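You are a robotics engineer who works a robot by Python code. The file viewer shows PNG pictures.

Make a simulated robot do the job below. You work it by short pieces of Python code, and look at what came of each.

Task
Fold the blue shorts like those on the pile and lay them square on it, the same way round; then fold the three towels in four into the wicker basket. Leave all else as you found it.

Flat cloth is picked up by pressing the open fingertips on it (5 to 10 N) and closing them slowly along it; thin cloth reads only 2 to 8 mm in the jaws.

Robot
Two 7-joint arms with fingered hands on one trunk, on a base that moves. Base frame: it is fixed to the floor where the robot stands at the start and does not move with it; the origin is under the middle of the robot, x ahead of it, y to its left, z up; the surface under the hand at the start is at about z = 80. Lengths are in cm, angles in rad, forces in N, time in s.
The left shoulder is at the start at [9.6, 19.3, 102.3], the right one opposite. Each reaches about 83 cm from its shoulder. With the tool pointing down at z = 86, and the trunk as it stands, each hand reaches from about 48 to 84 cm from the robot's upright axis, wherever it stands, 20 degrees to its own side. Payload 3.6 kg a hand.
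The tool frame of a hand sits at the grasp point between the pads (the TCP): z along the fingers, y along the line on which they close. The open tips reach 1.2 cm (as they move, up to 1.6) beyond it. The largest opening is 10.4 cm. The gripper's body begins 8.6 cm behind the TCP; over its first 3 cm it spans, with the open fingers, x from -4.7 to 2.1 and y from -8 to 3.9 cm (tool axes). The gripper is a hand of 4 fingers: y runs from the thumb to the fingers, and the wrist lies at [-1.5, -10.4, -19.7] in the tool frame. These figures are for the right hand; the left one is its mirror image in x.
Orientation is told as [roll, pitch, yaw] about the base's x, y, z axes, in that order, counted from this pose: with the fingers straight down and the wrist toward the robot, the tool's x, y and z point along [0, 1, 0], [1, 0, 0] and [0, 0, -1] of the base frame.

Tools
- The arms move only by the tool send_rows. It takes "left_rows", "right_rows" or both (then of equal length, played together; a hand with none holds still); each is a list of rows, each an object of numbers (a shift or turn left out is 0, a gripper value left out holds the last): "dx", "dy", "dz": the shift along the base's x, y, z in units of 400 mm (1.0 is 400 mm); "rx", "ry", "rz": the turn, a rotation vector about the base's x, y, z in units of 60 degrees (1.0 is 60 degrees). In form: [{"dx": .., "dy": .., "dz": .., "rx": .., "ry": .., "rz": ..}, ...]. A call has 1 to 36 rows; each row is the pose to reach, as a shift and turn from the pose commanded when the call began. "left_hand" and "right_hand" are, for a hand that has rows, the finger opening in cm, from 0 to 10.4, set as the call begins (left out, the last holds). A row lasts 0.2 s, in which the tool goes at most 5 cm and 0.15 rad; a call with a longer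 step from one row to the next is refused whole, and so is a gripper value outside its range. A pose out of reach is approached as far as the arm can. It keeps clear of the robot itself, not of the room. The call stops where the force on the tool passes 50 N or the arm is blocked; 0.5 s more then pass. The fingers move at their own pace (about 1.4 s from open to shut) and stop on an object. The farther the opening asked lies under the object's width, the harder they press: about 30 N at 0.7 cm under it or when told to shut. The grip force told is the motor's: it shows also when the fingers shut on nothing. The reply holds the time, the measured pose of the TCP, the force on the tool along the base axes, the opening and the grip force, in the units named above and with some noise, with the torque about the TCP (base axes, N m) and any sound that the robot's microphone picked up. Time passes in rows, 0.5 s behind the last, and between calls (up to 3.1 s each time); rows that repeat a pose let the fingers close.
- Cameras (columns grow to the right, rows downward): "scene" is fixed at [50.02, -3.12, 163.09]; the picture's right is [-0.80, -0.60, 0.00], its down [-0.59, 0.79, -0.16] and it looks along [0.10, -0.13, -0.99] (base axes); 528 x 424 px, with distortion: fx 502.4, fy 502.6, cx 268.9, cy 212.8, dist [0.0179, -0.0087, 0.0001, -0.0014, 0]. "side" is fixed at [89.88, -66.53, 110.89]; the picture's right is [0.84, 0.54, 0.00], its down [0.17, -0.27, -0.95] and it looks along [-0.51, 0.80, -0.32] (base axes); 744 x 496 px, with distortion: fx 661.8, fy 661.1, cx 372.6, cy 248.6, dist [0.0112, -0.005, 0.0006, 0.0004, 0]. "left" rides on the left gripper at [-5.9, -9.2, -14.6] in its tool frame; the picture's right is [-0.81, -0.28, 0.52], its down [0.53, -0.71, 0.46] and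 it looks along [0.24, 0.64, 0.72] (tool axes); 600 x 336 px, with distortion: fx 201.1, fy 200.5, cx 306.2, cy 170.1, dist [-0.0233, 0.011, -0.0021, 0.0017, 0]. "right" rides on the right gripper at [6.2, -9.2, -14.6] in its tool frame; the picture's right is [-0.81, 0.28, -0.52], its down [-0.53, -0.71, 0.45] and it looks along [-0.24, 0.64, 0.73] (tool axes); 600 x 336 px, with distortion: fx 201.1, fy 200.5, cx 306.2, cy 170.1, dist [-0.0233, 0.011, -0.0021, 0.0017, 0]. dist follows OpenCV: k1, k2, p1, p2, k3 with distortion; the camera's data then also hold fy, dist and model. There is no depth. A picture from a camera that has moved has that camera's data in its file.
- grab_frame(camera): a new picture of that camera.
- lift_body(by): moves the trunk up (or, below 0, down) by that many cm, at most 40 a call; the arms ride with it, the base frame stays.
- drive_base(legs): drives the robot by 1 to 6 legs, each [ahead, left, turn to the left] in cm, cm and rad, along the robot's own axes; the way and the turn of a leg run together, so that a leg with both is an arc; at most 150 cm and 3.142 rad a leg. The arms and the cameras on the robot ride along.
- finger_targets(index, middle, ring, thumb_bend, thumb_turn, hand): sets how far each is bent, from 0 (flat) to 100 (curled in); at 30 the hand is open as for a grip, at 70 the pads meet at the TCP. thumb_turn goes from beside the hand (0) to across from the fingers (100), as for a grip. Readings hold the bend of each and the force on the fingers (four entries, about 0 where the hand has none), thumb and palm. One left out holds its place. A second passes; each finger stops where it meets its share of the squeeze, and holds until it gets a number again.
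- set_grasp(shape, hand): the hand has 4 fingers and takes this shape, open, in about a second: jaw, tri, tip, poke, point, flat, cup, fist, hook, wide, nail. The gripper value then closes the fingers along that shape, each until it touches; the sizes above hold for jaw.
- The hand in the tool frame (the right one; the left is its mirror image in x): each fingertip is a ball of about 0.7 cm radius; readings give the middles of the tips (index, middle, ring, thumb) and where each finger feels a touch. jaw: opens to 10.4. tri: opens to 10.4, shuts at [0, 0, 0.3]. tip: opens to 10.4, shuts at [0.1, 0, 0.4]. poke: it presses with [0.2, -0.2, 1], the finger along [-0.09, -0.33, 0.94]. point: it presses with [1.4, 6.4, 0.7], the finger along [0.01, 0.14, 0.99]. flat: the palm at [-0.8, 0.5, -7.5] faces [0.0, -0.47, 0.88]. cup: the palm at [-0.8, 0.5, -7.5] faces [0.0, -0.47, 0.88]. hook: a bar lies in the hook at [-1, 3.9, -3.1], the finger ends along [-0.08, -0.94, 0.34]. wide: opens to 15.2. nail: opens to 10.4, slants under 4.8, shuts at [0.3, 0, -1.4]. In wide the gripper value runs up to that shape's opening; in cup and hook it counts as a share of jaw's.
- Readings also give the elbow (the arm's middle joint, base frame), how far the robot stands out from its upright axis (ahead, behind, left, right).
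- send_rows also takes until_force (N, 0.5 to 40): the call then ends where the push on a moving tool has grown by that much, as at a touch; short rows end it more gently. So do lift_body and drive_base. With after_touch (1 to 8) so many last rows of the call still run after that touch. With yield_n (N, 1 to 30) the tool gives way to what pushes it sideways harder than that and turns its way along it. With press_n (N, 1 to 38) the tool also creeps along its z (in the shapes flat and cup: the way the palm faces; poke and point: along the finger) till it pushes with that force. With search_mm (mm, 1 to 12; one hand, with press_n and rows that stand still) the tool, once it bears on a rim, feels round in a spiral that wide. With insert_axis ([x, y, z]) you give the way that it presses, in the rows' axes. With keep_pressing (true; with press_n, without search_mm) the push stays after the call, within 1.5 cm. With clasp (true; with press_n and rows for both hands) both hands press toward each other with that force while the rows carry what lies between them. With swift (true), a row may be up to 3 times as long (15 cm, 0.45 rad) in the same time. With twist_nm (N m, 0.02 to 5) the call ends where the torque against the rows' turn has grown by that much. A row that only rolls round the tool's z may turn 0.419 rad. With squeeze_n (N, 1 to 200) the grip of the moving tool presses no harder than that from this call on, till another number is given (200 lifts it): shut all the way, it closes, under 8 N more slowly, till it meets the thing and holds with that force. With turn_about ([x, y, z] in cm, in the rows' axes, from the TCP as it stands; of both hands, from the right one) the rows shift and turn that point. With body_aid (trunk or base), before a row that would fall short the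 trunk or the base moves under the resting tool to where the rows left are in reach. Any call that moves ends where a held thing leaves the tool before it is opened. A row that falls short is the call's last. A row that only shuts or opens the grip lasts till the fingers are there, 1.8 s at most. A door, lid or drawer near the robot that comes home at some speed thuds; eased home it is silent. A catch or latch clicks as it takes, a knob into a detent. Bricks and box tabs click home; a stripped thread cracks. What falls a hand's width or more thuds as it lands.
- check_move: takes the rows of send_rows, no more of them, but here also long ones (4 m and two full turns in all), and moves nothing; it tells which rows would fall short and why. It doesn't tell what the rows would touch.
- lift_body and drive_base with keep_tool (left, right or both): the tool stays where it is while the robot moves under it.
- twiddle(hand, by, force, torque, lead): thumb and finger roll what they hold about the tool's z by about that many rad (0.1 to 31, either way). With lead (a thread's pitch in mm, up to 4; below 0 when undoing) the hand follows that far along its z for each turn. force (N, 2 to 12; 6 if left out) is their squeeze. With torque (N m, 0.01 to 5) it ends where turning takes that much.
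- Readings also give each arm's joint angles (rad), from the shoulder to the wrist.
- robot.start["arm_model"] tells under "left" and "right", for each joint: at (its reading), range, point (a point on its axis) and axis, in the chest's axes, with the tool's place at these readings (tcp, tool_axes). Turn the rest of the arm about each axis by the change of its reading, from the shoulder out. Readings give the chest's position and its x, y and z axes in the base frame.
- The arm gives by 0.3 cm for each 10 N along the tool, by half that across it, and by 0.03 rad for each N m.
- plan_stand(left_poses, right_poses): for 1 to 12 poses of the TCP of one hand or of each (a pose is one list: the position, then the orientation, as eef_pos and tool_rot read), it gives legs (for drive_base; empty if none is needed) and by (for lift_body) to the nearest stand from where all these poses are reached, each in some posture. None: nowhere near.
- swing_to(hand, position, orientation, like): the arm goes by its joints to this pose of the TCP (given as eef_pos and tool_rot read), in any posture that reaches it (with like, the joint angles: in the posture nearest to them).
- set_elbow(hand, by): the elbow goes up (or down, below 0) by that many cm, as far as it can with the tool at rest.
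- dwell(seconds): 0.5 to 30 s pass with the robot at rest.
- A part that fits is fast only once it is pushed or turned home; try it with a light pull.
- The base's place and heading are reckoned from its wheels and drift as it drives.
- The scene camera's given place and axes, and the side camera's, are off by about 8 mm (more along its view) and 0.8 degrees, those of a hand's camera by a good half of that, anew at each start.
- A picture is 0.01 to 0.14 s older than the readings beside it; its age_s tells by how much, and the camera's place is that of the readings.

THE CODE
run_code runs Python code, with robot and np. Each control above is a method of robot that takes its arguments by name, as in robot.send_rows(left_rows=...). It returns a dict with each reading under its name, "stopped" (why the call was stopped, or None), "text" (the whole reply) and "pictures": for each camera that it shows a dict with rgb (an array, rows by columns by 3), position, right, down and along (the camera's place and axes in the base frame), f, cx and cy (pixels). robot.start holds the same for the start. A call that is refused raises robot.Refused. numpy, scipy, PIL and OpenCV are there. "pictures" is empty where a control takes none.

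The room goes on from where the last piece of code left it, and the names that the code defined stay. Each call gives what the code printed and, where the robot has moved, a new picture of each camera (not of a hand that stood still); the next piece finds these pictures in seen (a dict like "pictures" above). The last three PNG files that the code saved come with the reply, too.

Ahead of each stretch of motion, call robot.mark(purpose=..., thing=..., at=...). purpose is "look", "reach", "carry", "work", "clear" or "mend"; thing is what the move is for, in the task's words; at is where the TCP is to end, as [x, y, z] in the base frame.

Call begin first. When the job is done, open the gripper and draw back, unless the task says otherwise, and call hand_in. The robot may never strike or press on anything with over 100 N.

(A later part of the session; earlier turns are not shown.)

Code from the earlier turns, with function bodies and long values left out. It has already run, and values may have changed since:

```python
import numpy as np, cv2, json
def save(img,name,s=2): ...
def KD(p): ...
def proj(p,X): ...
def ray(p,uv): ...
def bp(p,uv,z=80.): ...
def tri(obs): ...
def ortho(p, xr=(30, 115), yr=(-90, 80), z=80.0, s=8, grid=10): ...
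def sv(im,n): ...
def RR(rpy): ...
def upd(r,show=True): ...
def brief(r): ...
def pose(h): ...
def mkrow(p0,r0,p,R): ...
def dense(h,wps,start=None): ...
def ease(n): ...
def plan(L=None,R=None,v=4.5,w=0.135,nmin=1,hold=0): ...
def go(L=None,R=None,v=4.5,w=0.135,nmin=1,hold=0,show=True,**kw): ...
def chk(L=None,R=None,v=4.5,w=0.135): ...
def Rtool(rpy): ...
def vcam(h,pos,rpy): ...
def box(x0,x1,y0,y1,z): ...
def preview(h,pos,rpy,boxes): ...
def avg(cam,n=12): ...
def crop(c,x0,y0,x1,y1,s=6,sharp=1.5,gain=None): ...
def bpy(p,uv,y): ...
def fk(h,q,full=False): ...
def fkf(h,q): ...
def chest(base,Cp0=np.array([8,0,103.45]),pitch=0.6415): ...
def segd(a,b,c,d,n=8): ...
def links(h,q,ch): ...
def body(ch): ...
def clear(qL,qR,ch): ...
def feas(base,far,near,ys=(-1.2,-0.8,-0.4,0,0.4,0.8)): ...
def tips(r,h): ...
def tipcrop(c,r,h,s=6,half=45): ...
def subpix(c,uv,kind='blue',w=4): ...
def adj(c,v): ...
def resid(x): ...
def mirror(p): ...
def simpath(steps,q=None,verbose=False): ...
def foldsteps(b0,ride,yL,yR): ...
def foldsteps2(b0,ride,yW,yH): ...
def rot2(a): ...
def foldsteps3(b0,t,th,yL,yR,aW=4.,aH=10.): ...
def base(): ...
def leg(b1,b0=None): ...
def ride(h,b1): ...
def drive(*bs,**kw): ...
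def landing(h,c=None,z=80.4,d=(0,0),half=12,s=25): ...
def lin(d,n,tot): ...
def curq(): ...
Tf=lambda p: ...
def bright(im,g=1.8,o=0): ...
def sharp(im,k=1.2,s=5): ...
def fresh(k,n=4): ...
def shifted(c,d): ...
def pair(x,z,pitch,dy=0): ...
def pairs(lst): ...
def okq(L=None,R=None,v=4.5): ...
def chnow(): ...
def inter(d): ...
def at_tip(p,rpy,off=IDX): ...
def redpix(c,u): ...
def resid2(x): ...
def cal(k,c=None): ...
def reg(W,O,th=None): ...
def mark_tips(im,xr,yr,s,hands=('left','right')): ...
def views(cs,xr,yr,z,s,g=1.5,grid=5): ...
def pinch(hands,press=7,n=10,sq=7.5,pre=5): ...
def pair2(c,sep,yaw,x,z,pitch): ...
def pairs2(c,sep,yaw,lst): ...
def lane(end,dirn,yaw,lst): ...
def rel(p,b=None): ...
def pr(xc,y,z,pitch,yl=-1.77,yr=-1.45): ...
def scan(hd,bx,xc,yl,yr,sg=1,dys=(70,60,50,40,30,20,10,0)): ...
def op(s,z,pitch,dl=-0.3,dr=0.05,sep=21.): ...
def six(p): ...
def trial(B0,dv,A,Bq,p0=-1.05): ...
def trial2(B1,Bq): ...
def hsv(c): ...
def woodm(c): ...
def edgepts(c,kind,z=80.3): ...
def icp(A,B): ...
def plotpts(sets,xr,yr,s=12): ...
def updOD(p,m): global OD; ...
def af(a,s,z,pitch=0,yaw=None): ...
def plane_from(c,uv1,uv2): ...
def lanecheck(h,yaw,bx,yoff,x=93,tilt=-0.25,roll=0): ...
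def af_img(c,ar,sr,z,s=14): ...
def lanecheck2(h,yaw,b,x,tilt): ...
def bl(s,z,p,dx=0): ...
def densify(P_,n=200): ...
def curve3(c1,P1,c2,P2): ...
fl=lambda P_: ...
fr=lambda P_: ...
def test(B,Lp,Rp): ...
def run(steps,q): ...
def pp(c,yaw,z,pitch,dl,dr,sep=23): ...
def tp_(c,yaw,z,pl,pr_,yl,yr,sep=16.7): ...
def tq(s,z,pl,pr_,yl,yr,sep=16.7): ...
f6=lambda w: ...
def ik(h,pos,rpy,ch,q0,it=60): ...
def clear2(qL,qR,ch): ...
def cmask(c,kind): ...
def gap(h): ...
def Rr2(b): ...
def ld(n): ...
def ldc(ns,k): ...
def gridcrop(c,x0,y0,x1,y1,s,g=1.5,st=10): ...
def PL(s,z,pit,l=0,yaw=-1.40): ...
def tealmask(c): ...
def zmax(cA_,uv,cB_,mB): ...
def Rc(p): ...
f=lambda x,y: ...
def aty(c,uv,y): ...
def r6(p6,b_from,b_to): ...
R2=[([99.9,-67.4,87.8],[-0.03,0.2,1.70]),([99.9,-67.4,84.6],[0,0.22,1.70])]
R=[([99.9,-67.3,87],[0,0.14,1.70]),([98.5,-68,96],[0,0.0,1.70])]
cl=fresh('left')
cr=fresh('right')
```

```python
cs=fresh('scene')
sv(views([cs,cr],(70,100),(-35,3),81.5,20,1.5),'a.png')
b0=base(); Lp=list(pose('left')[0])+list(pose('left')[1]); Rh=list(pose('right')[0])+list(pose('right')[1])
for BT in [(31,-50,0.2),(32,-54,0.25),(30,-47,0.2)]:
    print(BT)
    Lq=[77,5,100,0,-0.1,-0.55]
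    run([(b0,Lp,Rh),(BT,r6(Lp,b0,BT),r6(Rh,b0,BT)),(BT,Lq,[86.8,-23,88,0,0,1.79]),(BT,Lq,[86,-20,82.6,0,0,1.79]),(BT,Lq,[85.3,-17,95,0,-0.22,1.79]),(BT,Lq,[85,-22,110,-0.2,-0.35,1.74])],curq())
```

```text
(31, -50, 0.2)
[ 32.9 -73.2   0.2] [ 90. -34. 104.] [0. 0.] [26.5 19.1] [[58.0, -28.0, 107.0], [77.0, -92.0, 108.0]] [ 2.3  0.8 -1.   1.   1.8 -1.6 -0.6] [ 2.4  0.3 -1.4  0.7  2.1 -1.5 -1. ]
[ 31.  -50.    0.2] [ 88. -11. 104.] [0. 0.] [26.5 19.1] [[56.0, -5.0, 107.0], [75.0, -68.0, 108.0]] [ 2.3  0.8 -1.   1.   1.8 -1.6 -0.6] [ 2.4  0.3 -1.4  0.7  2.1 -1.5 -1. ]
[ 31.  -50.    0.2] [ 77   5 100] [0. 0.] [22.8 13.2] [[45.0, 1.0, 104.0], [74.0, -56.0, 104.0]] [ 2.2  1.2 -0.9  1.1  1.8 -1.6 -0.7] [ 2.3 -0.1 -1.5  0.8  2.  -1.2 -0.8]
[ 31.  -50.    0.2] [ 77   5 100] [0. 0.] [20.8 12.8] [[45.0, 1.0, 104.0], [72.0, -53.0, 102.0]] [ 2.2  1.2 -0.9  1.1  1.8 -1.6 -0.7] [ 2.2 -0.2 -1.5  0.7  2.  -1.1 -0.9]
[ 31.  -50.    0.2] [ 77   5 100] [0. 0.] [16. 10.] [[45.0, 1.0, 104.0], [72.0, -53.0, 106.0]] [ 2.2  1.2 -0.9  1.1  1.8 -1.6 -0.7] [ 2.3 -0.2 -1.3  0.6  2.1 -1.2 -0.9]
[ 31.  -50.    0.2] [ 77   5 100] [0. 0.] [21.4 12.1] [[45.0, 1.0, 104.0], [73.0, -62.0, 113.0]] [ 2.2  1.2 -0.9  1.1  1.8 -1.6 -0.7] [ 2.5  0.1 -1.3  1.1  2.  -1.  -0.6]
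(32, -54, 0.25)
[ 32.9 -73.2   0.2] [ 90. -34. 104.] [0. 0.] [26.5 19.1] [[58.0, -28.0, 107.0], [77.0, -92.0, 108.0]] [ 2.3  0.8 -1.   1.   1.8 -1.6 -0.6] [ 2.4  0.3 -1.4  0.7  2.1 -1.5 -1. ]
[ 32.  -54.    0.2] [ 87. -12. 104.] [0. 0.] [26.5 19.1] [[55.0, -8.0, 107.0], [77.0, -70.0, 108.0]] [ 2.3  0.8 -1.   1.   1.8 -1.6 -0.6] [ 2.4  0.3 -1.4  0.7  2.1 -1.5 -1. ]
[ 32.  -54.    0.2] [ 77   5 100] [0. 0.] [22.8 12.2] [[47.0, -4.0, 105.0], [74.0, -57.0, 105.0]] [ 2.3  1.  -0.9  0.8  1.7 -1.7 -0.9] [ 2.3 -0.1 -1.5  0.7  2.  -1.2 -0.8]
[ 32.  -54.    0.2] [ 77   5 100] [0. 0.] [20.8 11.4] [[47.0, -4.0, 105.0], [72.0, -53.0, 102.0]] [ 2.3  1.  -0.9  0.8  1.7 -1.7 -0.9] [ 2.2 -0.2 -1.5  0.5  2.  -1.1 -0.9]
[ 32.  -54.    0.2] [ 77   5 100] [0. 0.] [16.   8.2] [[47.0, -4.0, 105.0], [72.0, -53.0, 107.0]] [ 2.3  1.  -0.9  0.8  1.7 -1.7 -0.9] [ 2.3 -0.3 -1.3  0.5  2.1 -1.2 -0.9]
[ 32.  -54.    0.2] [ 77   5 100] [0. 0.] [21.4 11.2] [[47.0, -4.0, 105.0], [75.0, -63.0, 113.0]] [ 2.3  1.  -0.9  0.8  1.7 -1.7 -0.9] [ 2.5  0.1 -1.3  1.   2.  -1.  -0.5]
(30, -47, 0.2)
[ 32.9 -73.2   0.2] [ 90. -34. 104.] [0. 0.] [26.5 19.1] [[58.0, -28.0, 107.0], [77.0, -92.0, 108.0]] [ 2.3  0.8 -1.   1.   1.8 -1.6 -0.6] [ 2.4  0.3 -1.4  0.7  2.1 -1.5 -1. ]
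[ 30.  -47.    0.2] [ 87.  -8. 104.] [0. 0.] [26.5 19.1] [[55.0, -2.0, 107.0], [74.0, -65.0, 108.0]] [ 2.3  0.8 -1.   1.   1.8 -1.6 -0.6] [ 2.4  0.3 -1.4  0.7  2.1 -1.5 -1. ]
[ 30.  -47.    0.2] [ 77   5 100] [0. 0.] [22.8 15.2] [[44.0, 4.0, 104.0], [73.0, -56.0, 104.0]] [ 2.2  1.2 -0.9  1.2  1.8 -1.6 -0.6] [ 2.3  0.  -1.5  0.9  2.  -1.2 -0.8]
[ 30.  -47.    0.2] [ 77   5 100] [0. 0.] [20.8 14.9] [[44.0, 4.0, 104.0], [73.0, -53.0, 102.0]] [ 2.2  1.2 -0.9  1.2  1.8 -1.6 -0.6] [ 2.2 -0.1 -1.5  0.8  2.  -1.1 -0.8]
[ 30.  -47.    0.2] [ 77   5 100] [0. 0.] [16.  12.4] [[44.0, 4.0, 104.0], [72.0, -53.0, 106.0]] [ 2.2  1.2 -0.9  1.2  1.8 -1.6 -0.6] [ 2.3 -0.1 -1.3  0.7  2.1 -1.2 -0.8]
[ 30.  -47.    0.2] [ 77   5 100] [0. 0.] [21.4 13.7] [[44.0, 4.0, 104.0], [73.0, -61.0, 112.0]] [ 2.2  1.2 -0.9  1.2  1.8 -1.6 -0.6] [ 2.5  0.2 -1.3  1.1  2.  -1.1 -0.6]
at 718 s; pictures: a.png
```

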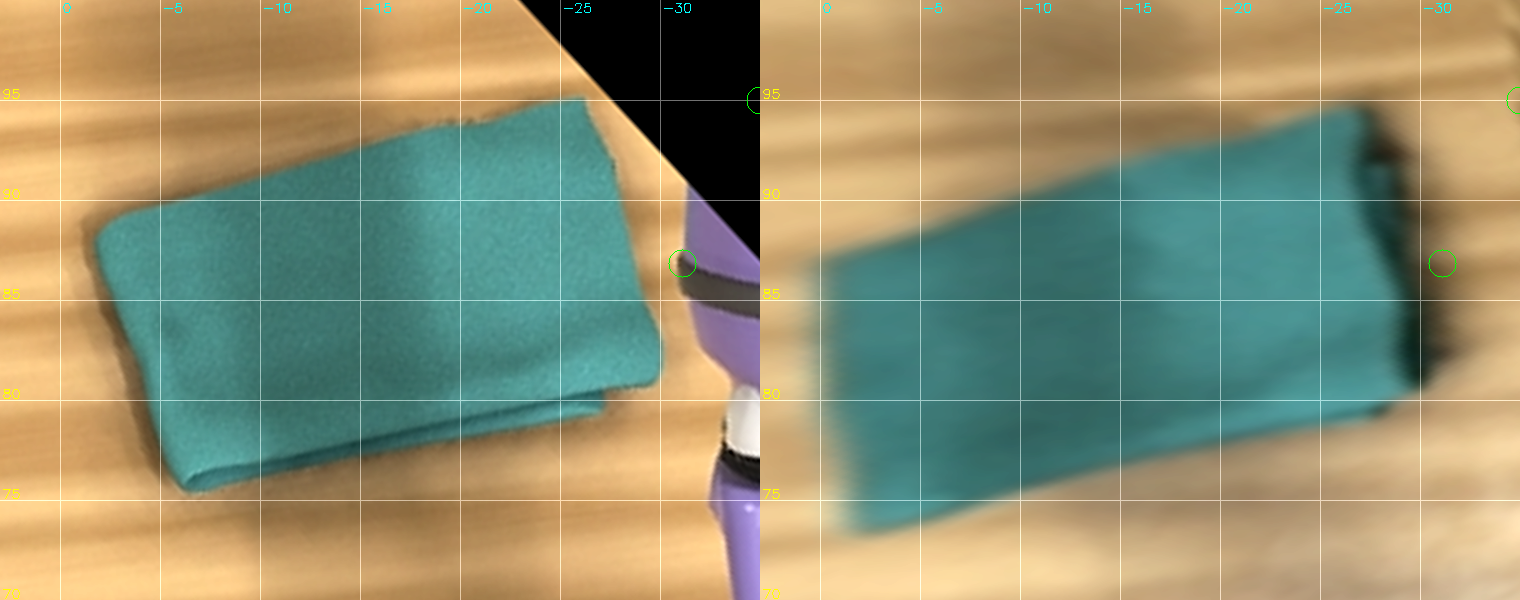

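```python
BT=(30.3,-48.5,0.2)
robot.mark(purpose='reach',thing='teal towel',at=[85.9,-22,88])
drive(BT)
L=[([76,7,100],[0,-0.1,-0.55])]
R=[([91,-33,94],[0,0,1.75]),([85.9,-22,88],[0,0,1.80])]
print(okq(L,R))
if okq(L,R).startswith('every'):
    go(L,R,right_hand=7.3)
    cr=fresh('right'); cl=fresh('left'); cs=fresh('scene')
    sv(views([cr,cl,cs],(70,100),(-35,3),81.6,14,1.4),'a.png')
    sv(gridcrop(cr,150,80,400,336,4,1.6),'b.png')
```

```text
t 720.6 stopped: None base [30.61, -48.38, 0.197]
  left [87.7, -9.46, 104.06] [-0.004, -0.117, -0.752] F [-0.2, 0.3, -0.3] w 7.06 gf 0.0 ff [0.0, 0.0, 0.1, 0.0, 0.0, 0.0] elb [55.6, -3.5, 106.6]
  right [96.14, -43.51, 95.85] [0.003, 0.003, 1.695] F [0.1, 0.4, -1.9] w 7.56 gf 0.0 ff [0.0, 0.0, 0.0, 0.1, 0.0, 0.0] elb [74.3, -66.6, 107.8]
  >> stops so far: 1
every row is in reach
t 722.7 stopped: None base [30.61, -48.35, 0.197]
  left [75.96, 7.12, 99.93] [0.002, -0.1, -0.55] F [0.0, 0.1, -0.4] w 7.06 gf 0.0 ff [0.0, 0.1, 0.0, 0.0, 0.1, 0.1] elb [44.7, 2.6, 103.5]
  right [85.89, -21.9, 88.02] [-0.002, 0.002, 1.801] F [-0.1, 0.1, -2.5] w 7.34 gf 0.0 ff [0.0, 0.1, 0.0, 0.0, 0.0, 0.0] elb [73.2, -55.2, 104.1]
  >> left joints allow a turn about the tool's z of: [0.524, -3.142] | right joints allow a turn about the tool's z of: [2.094, -0.175] | stops so far: 1
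at 723 s; pictures: scene, right, left, side, a.png, b.png
```

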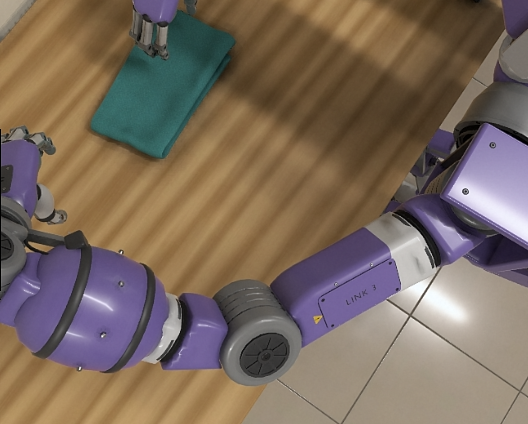

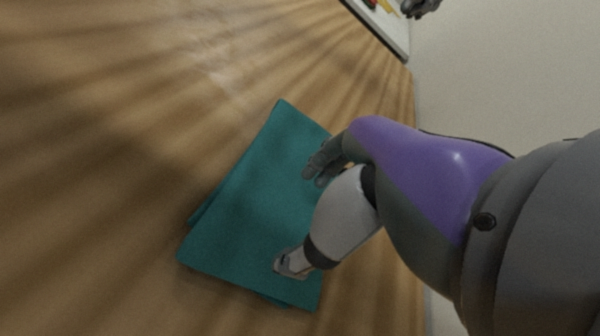

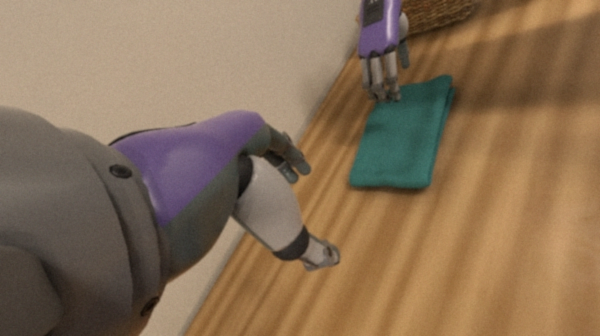

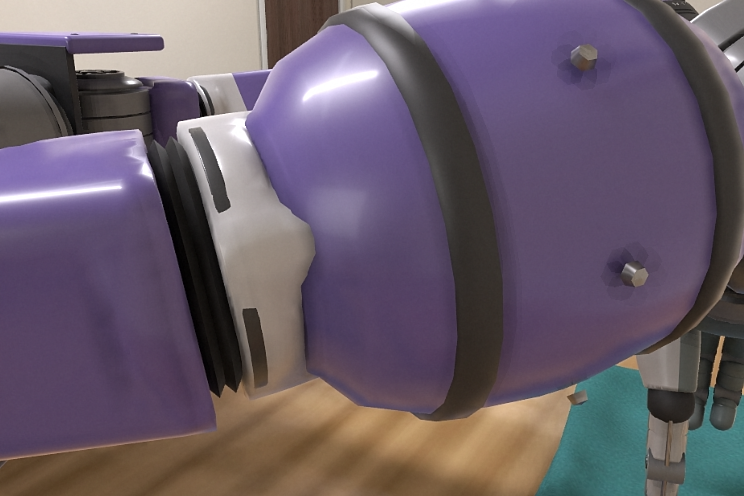

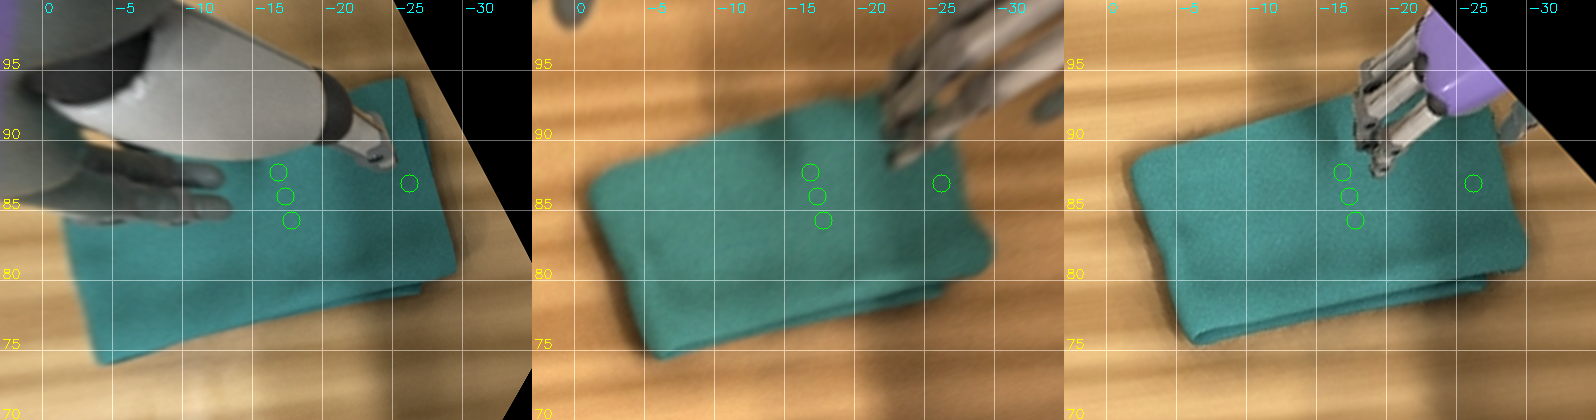

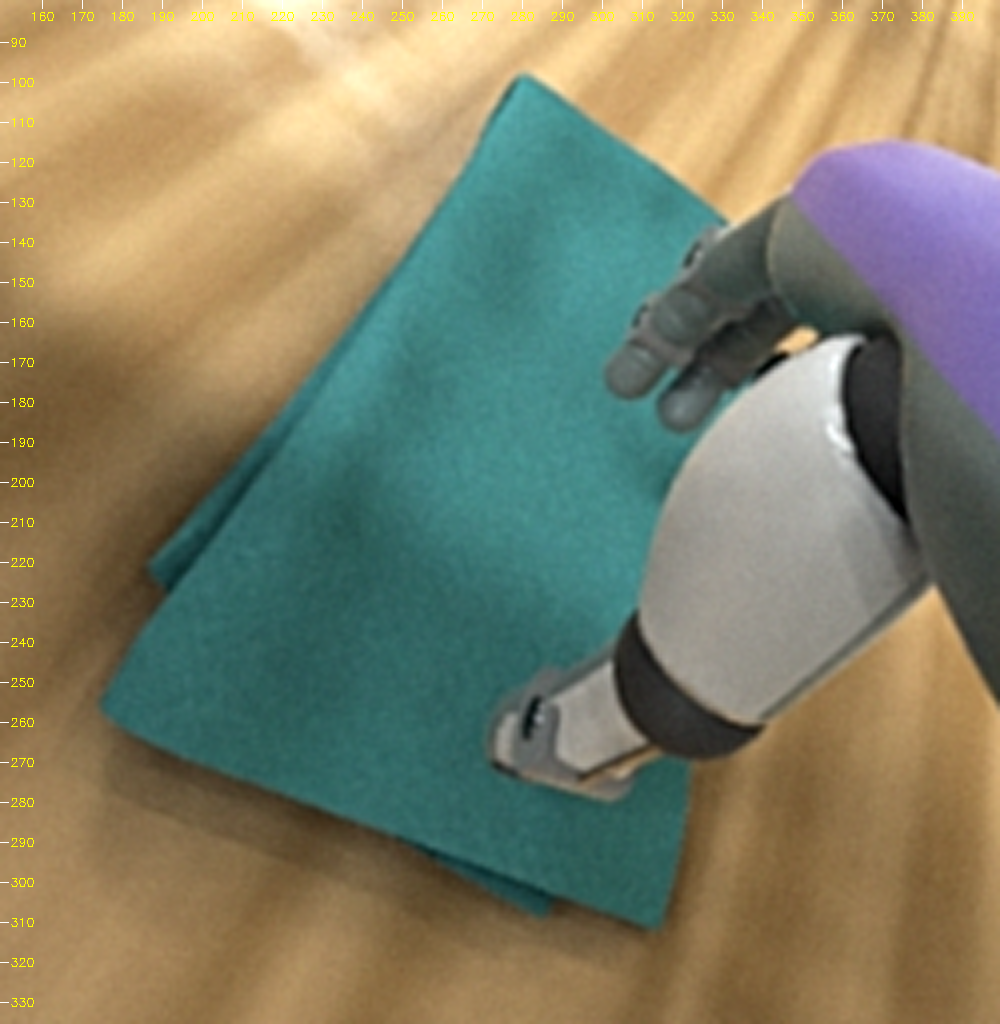

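```python
robot.mark(purpose='reach',thing='teal towel',at=[84.8,-19.5,82.7])
go(None,[([84.8,-19.5,83.4],[0,0,1.80])])
r=pinch(['right'],press=6,pre=3,n=8)
print(gap('right'))
p,o=pose('right')
go(None,[(p+[0,0,.3],o)],nmin=2,right_hand=0,squeeze_n=24); print(gap('right'))
if gap('right')>2.3:
    robot.mark(purpose='carry',thing='teal towel',at=[84.4,-17.8,89])
    go(None,[([84.7,-19.0,85],[0,-0.03,1.80]),([84.4,-17.8,89],[0,-0.12,1.80])],v=1.5); print(gap('right'))
cr=fresh('right'); cl=fresh('left'); cs=fresh('scene')
sv(gridcrop(cr,150,100,420,336,4,1.7),'a.png')
sv(gridcrop(cl,320,40,500,210,5,1.6),'b.png')
sv(gridcrop(cs,70,0,260,170,5,1.5),'c.png')
```

```text
t 723.5 stopped: None base [30.61, -48.35, 0.197]
  left [75.98, 7.1, 99.95] [0.002, -0.1, -0.55] F [0.1, 0.1, -0.2] w 7.06 gf 0.0 ff [0.0, 0.1, 0.0, 0.0, 0.0, 0.0] elb [44.7, 2.5, 103.6]
  right [84.77, -19.54, 83.36] [-0.002, 0.002, 1.801] F [0.0, 0.2, -2.2] w 7.34 gf 0.1 ff [0.0, 0.0, 0.0, 0.0, 0.0, 0.0] elb [72.6, -53.4, 101.5]
  >> right joints allow a turn about the tool's z of: [1.92, -0.175] | stops so far: 1
pressed [('right', [84.77, -19.52, 82.57], [0.3, 0.0, 1.0])]
widths [1.94]
t 728.4 stopped: None base [30.61, -48.35, 0.197]
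  left [75.91, 7.07, 99.99] [0.002, -0.1, -0.55] F [0.0, 0.2, -0.5] w 7.06 gf 0.1 ff [0.1, 0.0, 0.0, 0.1, 0.0, 0.0] elb [44.7, 2.5, 103.6]
  right [84.67, -19.43, 82.39] [0.002, -0.002, 1.803] F [-1.8, 0.6, 5.4] w 0.61 gf 20.0 ff [0.0, 0.0, 0.1, 0.0, 0.1, 0.0] elb [72.5, -53.2, 100.8]
  >> right joints allow a turn about the tool's z of: [1.92, -0.175] | stops so far: 1
2.91
t 729.3 stopped: None base [30.61, -48.35, 0.197]
  left [75.93, 7.1, 99.97] [0.002, -0.1, -0.55] F [0.0, 0.2, -0.3] w 7.06 gf 0.0 ff [0.0, 0.0, 0.1, 0.1, 0.0, 0.1] elb [44.7, 2.6, 103.5]
  right [84.64, -19.4, 82.57] [0.003, -0.003, 1.803] F [-1.2, 2.2, 4.1] w 0.0 gf 24.1 ff [0.0, 0.1, 0.1, 0.0, 0.1, 0.0] elb [72.5, -53.3, 100.9]
  >> right joints allow a turn about the tool's z of: [1.92, -0.175] | stops so far: 1
2.77
t 731.0 stopped: None base [30.61, -48.35, 0.197]
  left [75.96, 7.11, 99.99] [0.002, -0.1, -0.55] F [0.2, 0.1, -0.3] w 7.06 gf 0.0 ff [0.0, 0.0, 0.0, 0.0, 0.0, 0.0] elb [44.7, 2.5, 103.5]
  right [84.54, -17.92, 88.69] [-0.003, -0.115, 1.798] F [-0.2, -0.2, -3.1] w 0.0 gf 24.1 ff [0.1, 0.1, 0.1, 0.1, 0.1, 0.0] elb [72.7, -53.7, 103.6]
  >> right joints allow a turn about the tool's z of: [2.094, -0.175] | stops so far: 1
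2.66
at 731 s; pictures: scene, right, side, a.png, b.png, c.png
```

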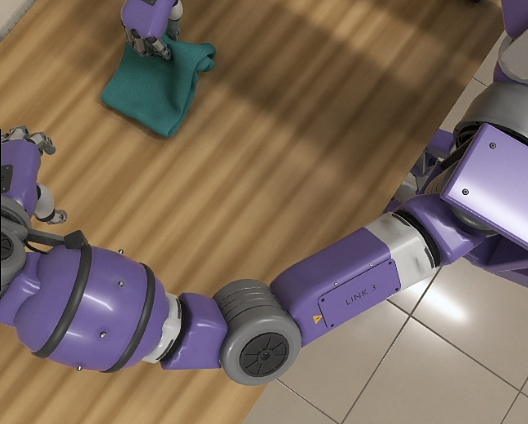

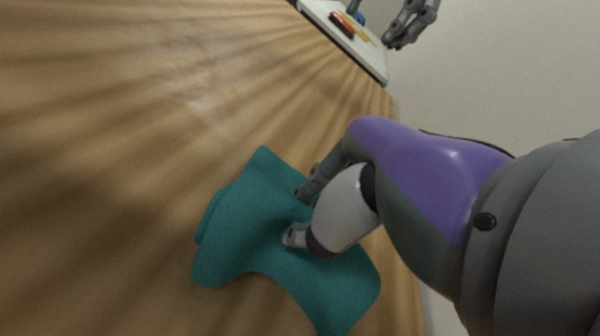

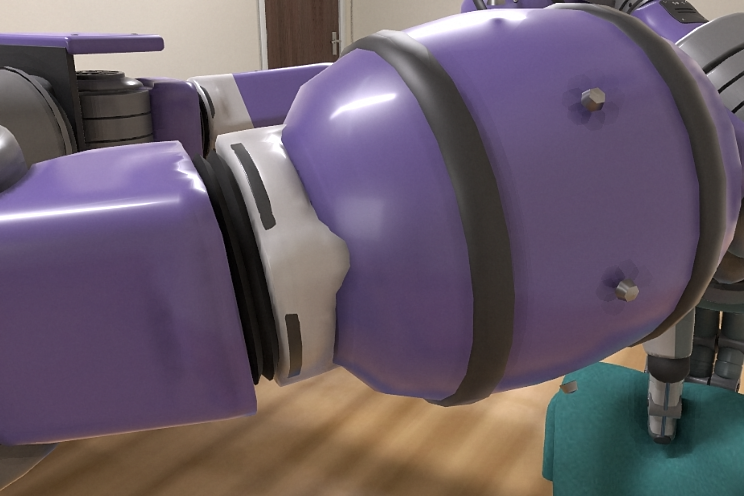

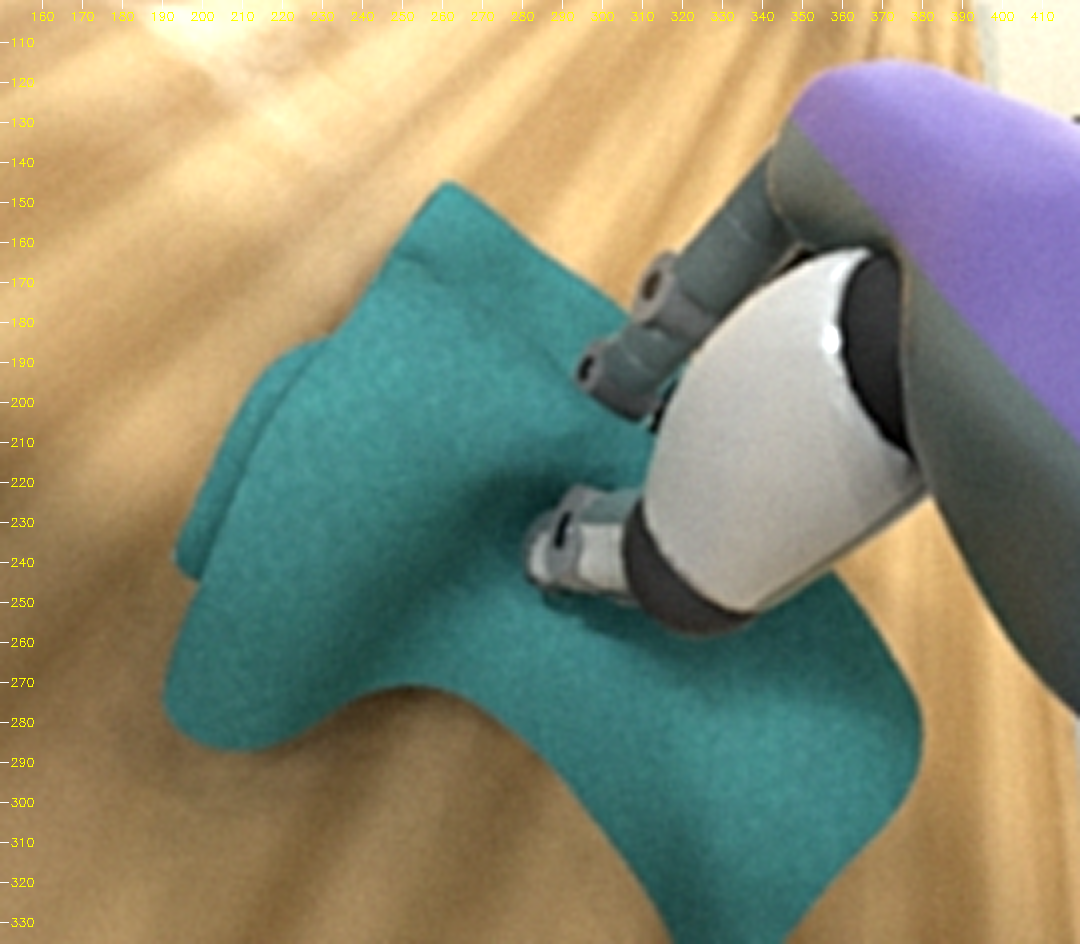

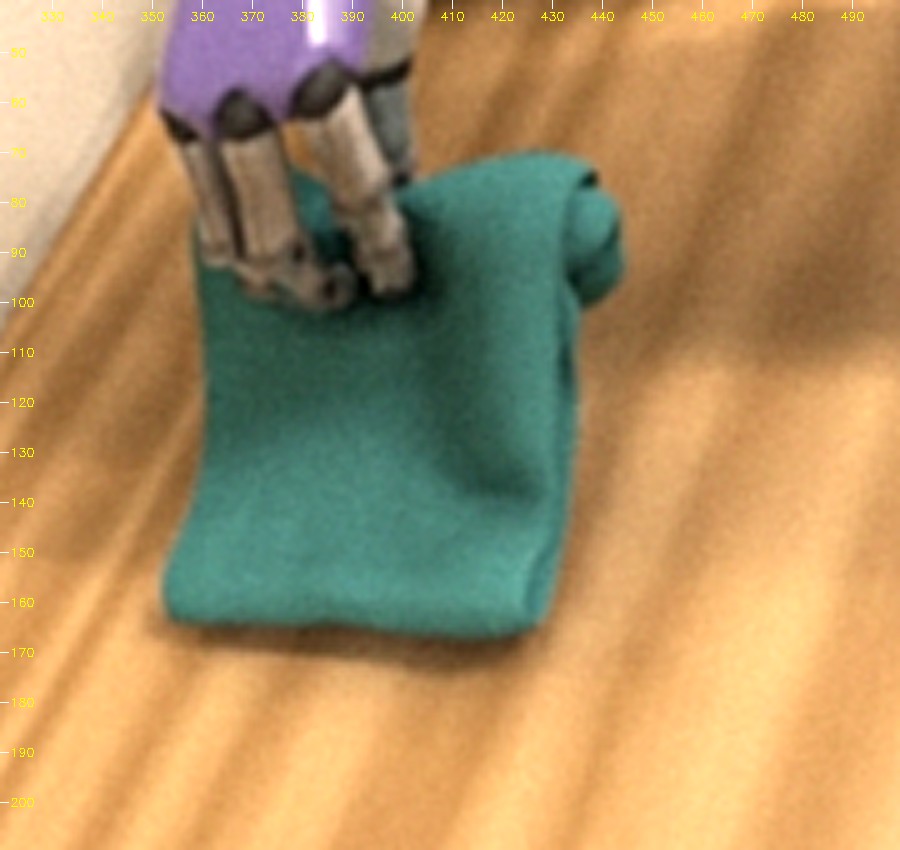

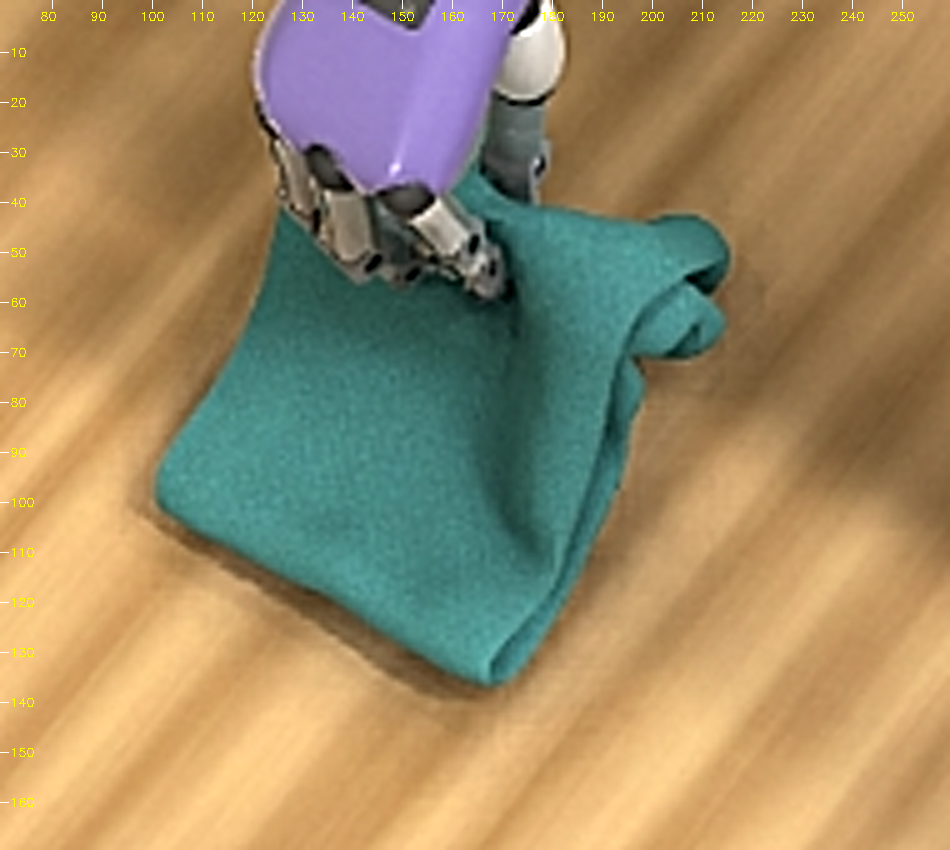

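```python
robot.mark(purpose='carry',thing='teal towel',at=[85,-22,110])
R=[([84.3,-16.5,95],[-0.03,-0.22,1.80]),([84.8,-21,110],[-0.15,-0.35,1.75])]
print(okq(None,R))
if okq(None,R).startswith('every'):
    go(None,R,v=2.5); print(gap('right'))
    for i in range(3): robot.grab_frame(camera='side')
    cd=fresh('side'); sv(gridcrop(cd,480,0,744,320,3,1.7),'a.png')
    cl=fresh('left'); sv(gridcrop(cl,240,0,540,160,4,1.6),'b.png')
    cr=fresh('right'); sv(gridcrop(cr,150,130,420,336,4,1.7),'c.png')
```

```text
every row is in reach
t 733.9 stopped: None base [30.61, -48.35, 0.197]
  left [75.98, 7.13, 99.97] [0.002, -0.1, -0.55] F [0.1, 0.2, -0.6] w 7.06 gf 0.0 ff [0.0, 0.0, 0.0, 0.1, 0.0, 0.1] elb [44.7, 2.5, 103.5]
  right [84.77, -21.01, 109.97] [-0.145, -0.353, 1.75] F [-0.7, -1.6, -2.8] w 0.0 gf 24.1 ff [0.0, 0.0, 0.1, 0.0, 0.0, 0.1] elb [72.4, -60.0, 113.0]
  >> right joints allow a turn about the tool's z of: [2.094, -0.349] | stops so far: 1
2.69
at 735 s; pictures: scene, right, side, a.png, b.png, c.png
```

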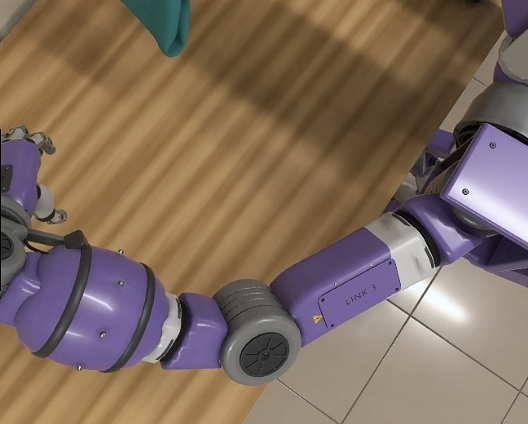

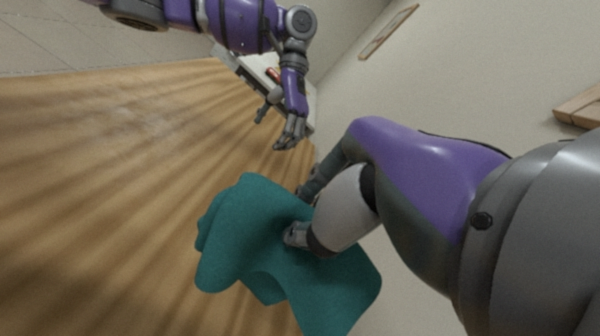

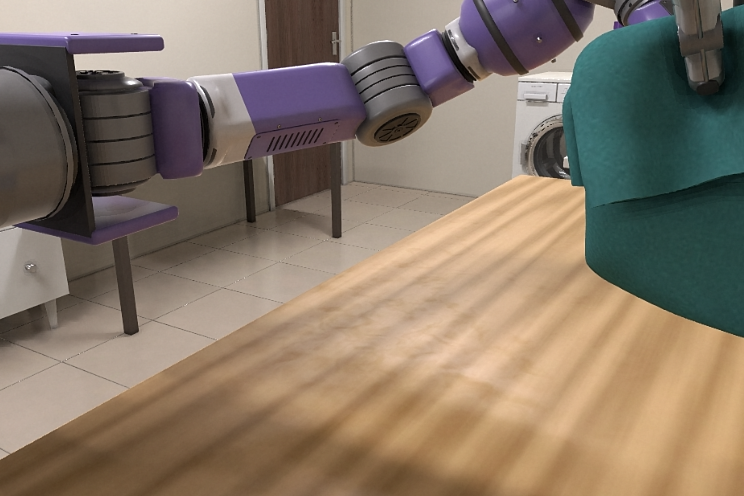

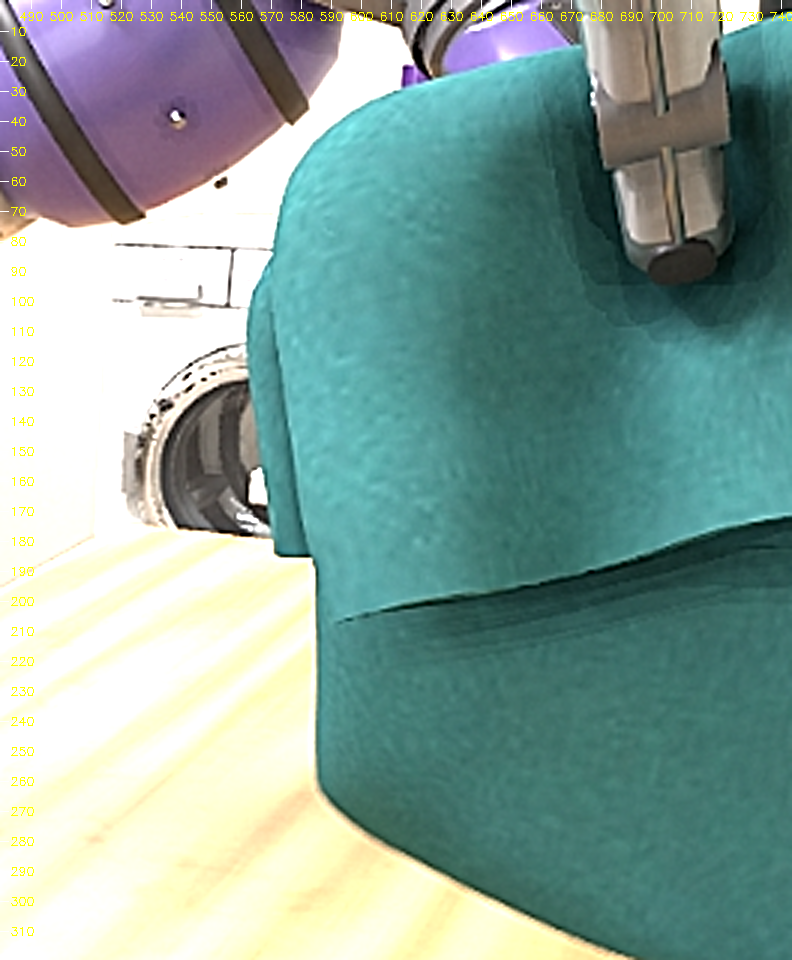

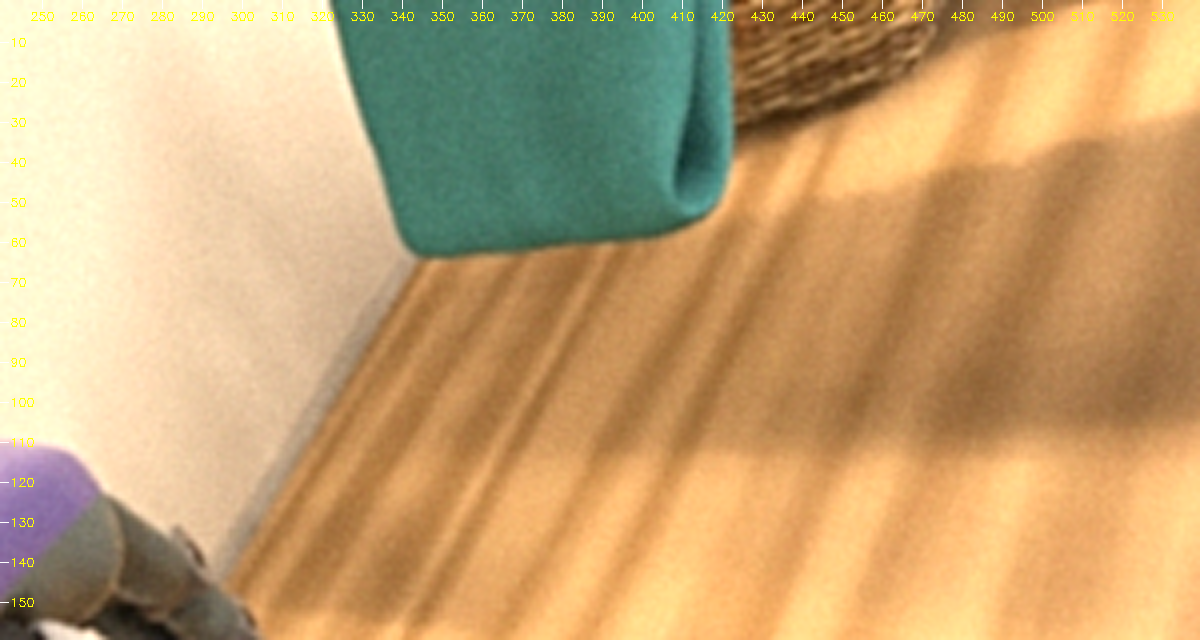

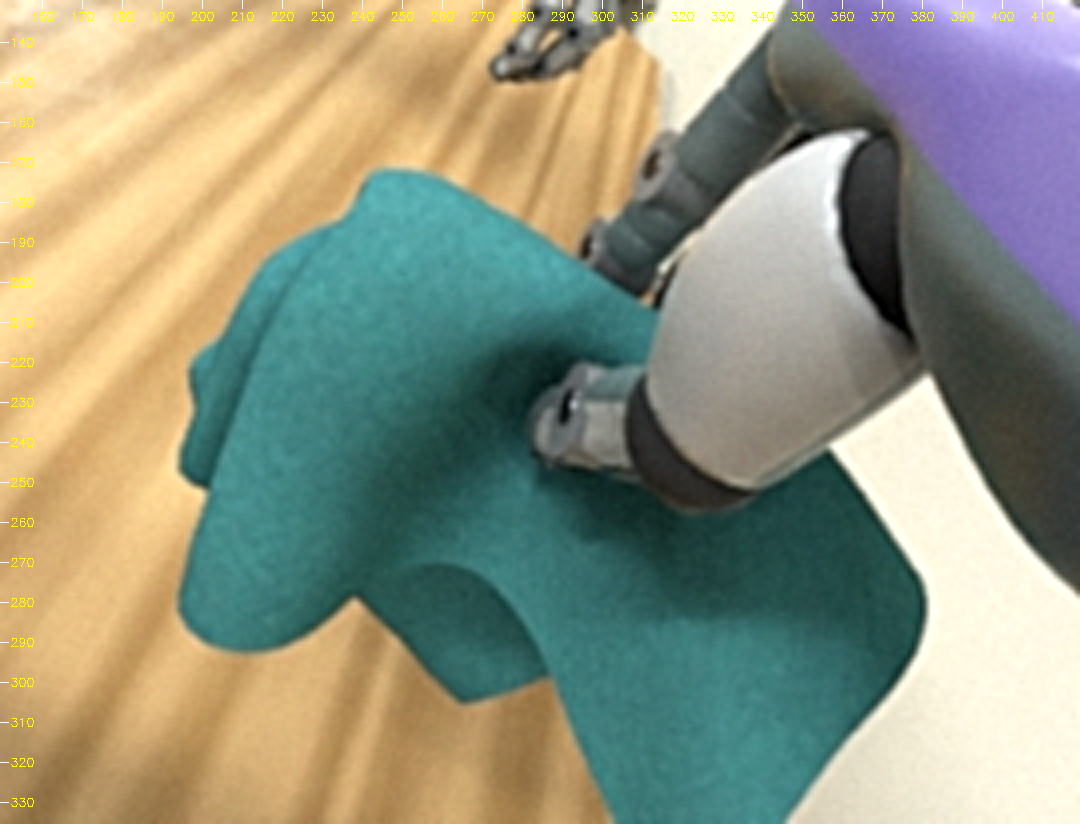

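```python
p,o=pose('right'); cs=fresh('scene')
X,e=tri([(cr,np.array([(266,305)],float)),(cl,np.array([(342,63)],float))]); print('far',X.round(1),(X-p).round(1),e)
X,e=tri([(cr,np.array([(198,220)],float)),(cl,np.array([(412,55)],float))]); print('near',X.round(1),(X-p).round(1),e)
X,e=tri([(cd,np.array([(586,263)],float)),(cl,np.array([(412,55)],float))]); print('near',X.round(1),(X-p).round(1),e)
X,e=tri([(cd,np.array([(591,207)],float)),(cr,np.array([(195,283)],float))]); print('top near hem',X.round(1),(X-p).round(1),e)
BB=(33,-73,0.2)
print(ride('right',BB),ride('left',BB))
```

```text
far [ 93.8 -19.5  94.1] [  9.    1.5 -15.9] [array([[ 7.1, -1.3]]), array([[4.9, 0.9]])]
near [ 79.1 -17.4  95.8] [ -5.6   3.6 -14.2] [array([[4.3, 0.8]]), array([[ 4.3, -0.6]])]
near [ 79.2 -17.   96. ] [ -5.6   4.  -13.9] [array([[ 4.6, -0.7]]), array([[ 2.5, -0.4]])]
top near hem [ 82.1 -26.8 102.4] [-2.7 -5.8 -7.6] [array([[-2.5,  0.6]]), array([[1.8, 0. ]])]
[np.float64(87.07773640321273), np.float64(-45.49764327362762), np.float64(109.97)] [np.float64(78.20335608481301), np.float64(-17.38413986397766), np.float64(99.97)]
at 735 s; pictures: none, as the robot has not moved
```

```python
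robot.mark(purpose='carry',thing='teal towel',at=[96.8,-56,109])
drive(BB); print(gap('right'))
L=[([90,-34,104],[0,-0.12,-0.75])]
R=[([96.8,-56,109],[-0.12,-0.35,1.74])]
print(okq(L,R))
if okq(L,R).startswith('every'):
    go(L,R,v=2.8); print(gap('right'))
    for i in range(3): robot.grab_frame(camera='left')
    cl=fresh('left'); cr=fresh('right')
    sv(gridcrop(cl,260,0,500,200,4,1.6),'a.png')
    sv(np.hstack([views([cl],(80,120),(-95,-40),90,12,1.6),views([cl,cr],(80,120),(-95,-40),82.3,12,1.6)]),'c.png')
```

```text
t 737.2 stopped: None base [32.57, -73.39, 0.202]
  left [78.06, -17.89, 100.0] [0.002, -0.098, -0.543] F [0.4, 0.0, 0.0] w 7.06 gf 0.0 ff [0.0, 0.0, 0.1, 0.0, 0.1, 0.0] elb [46.8, -22.6, 103.5]
  right [87.09, -45.97, 109.94] [-0.145, -0.354, 1.756] F [-0.2, -1.4, -2.4] w 0.0 gf 24.7 ff [0.0, 0.0, 0.0, 0.0, 0.1, 0.0] elb [75.0, -85.0, 113.0]
  >> stops so far: 1
2.69
every row is in reach
t 739.8 stopped: None base [32.57, -73.36, 0.202]
  left [89.96, -33.96, 103.94] [0.002, -0.119, -0.747] F [-0.1, 0.3, -0.1] w 7.06 gf 0.0 ff [0.0, 0.0, 0.0, 0.1, 0.0, 0.0] elb [58.0, -28.7, 106.1]
  right [96.71, -55.93, 108.97] [-0.124, -0.347, 1.744] F [-0.1, -0.8, -2.3] w 0.0 gf 23.9 ff [0.1, 0.0, 0.1, 0.0, 0.0, 0.1] elb [75.2, -84.7, 112.3]
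  >> left joints allow a turn about the tool's z of: [0.349, -2.793] | right joints allow a turn about the tool's z of: [2.443, 0.0] | stops so far: 1
2.69
at 740 s; pictures: scene, right, left, side, a.png, c.png
```

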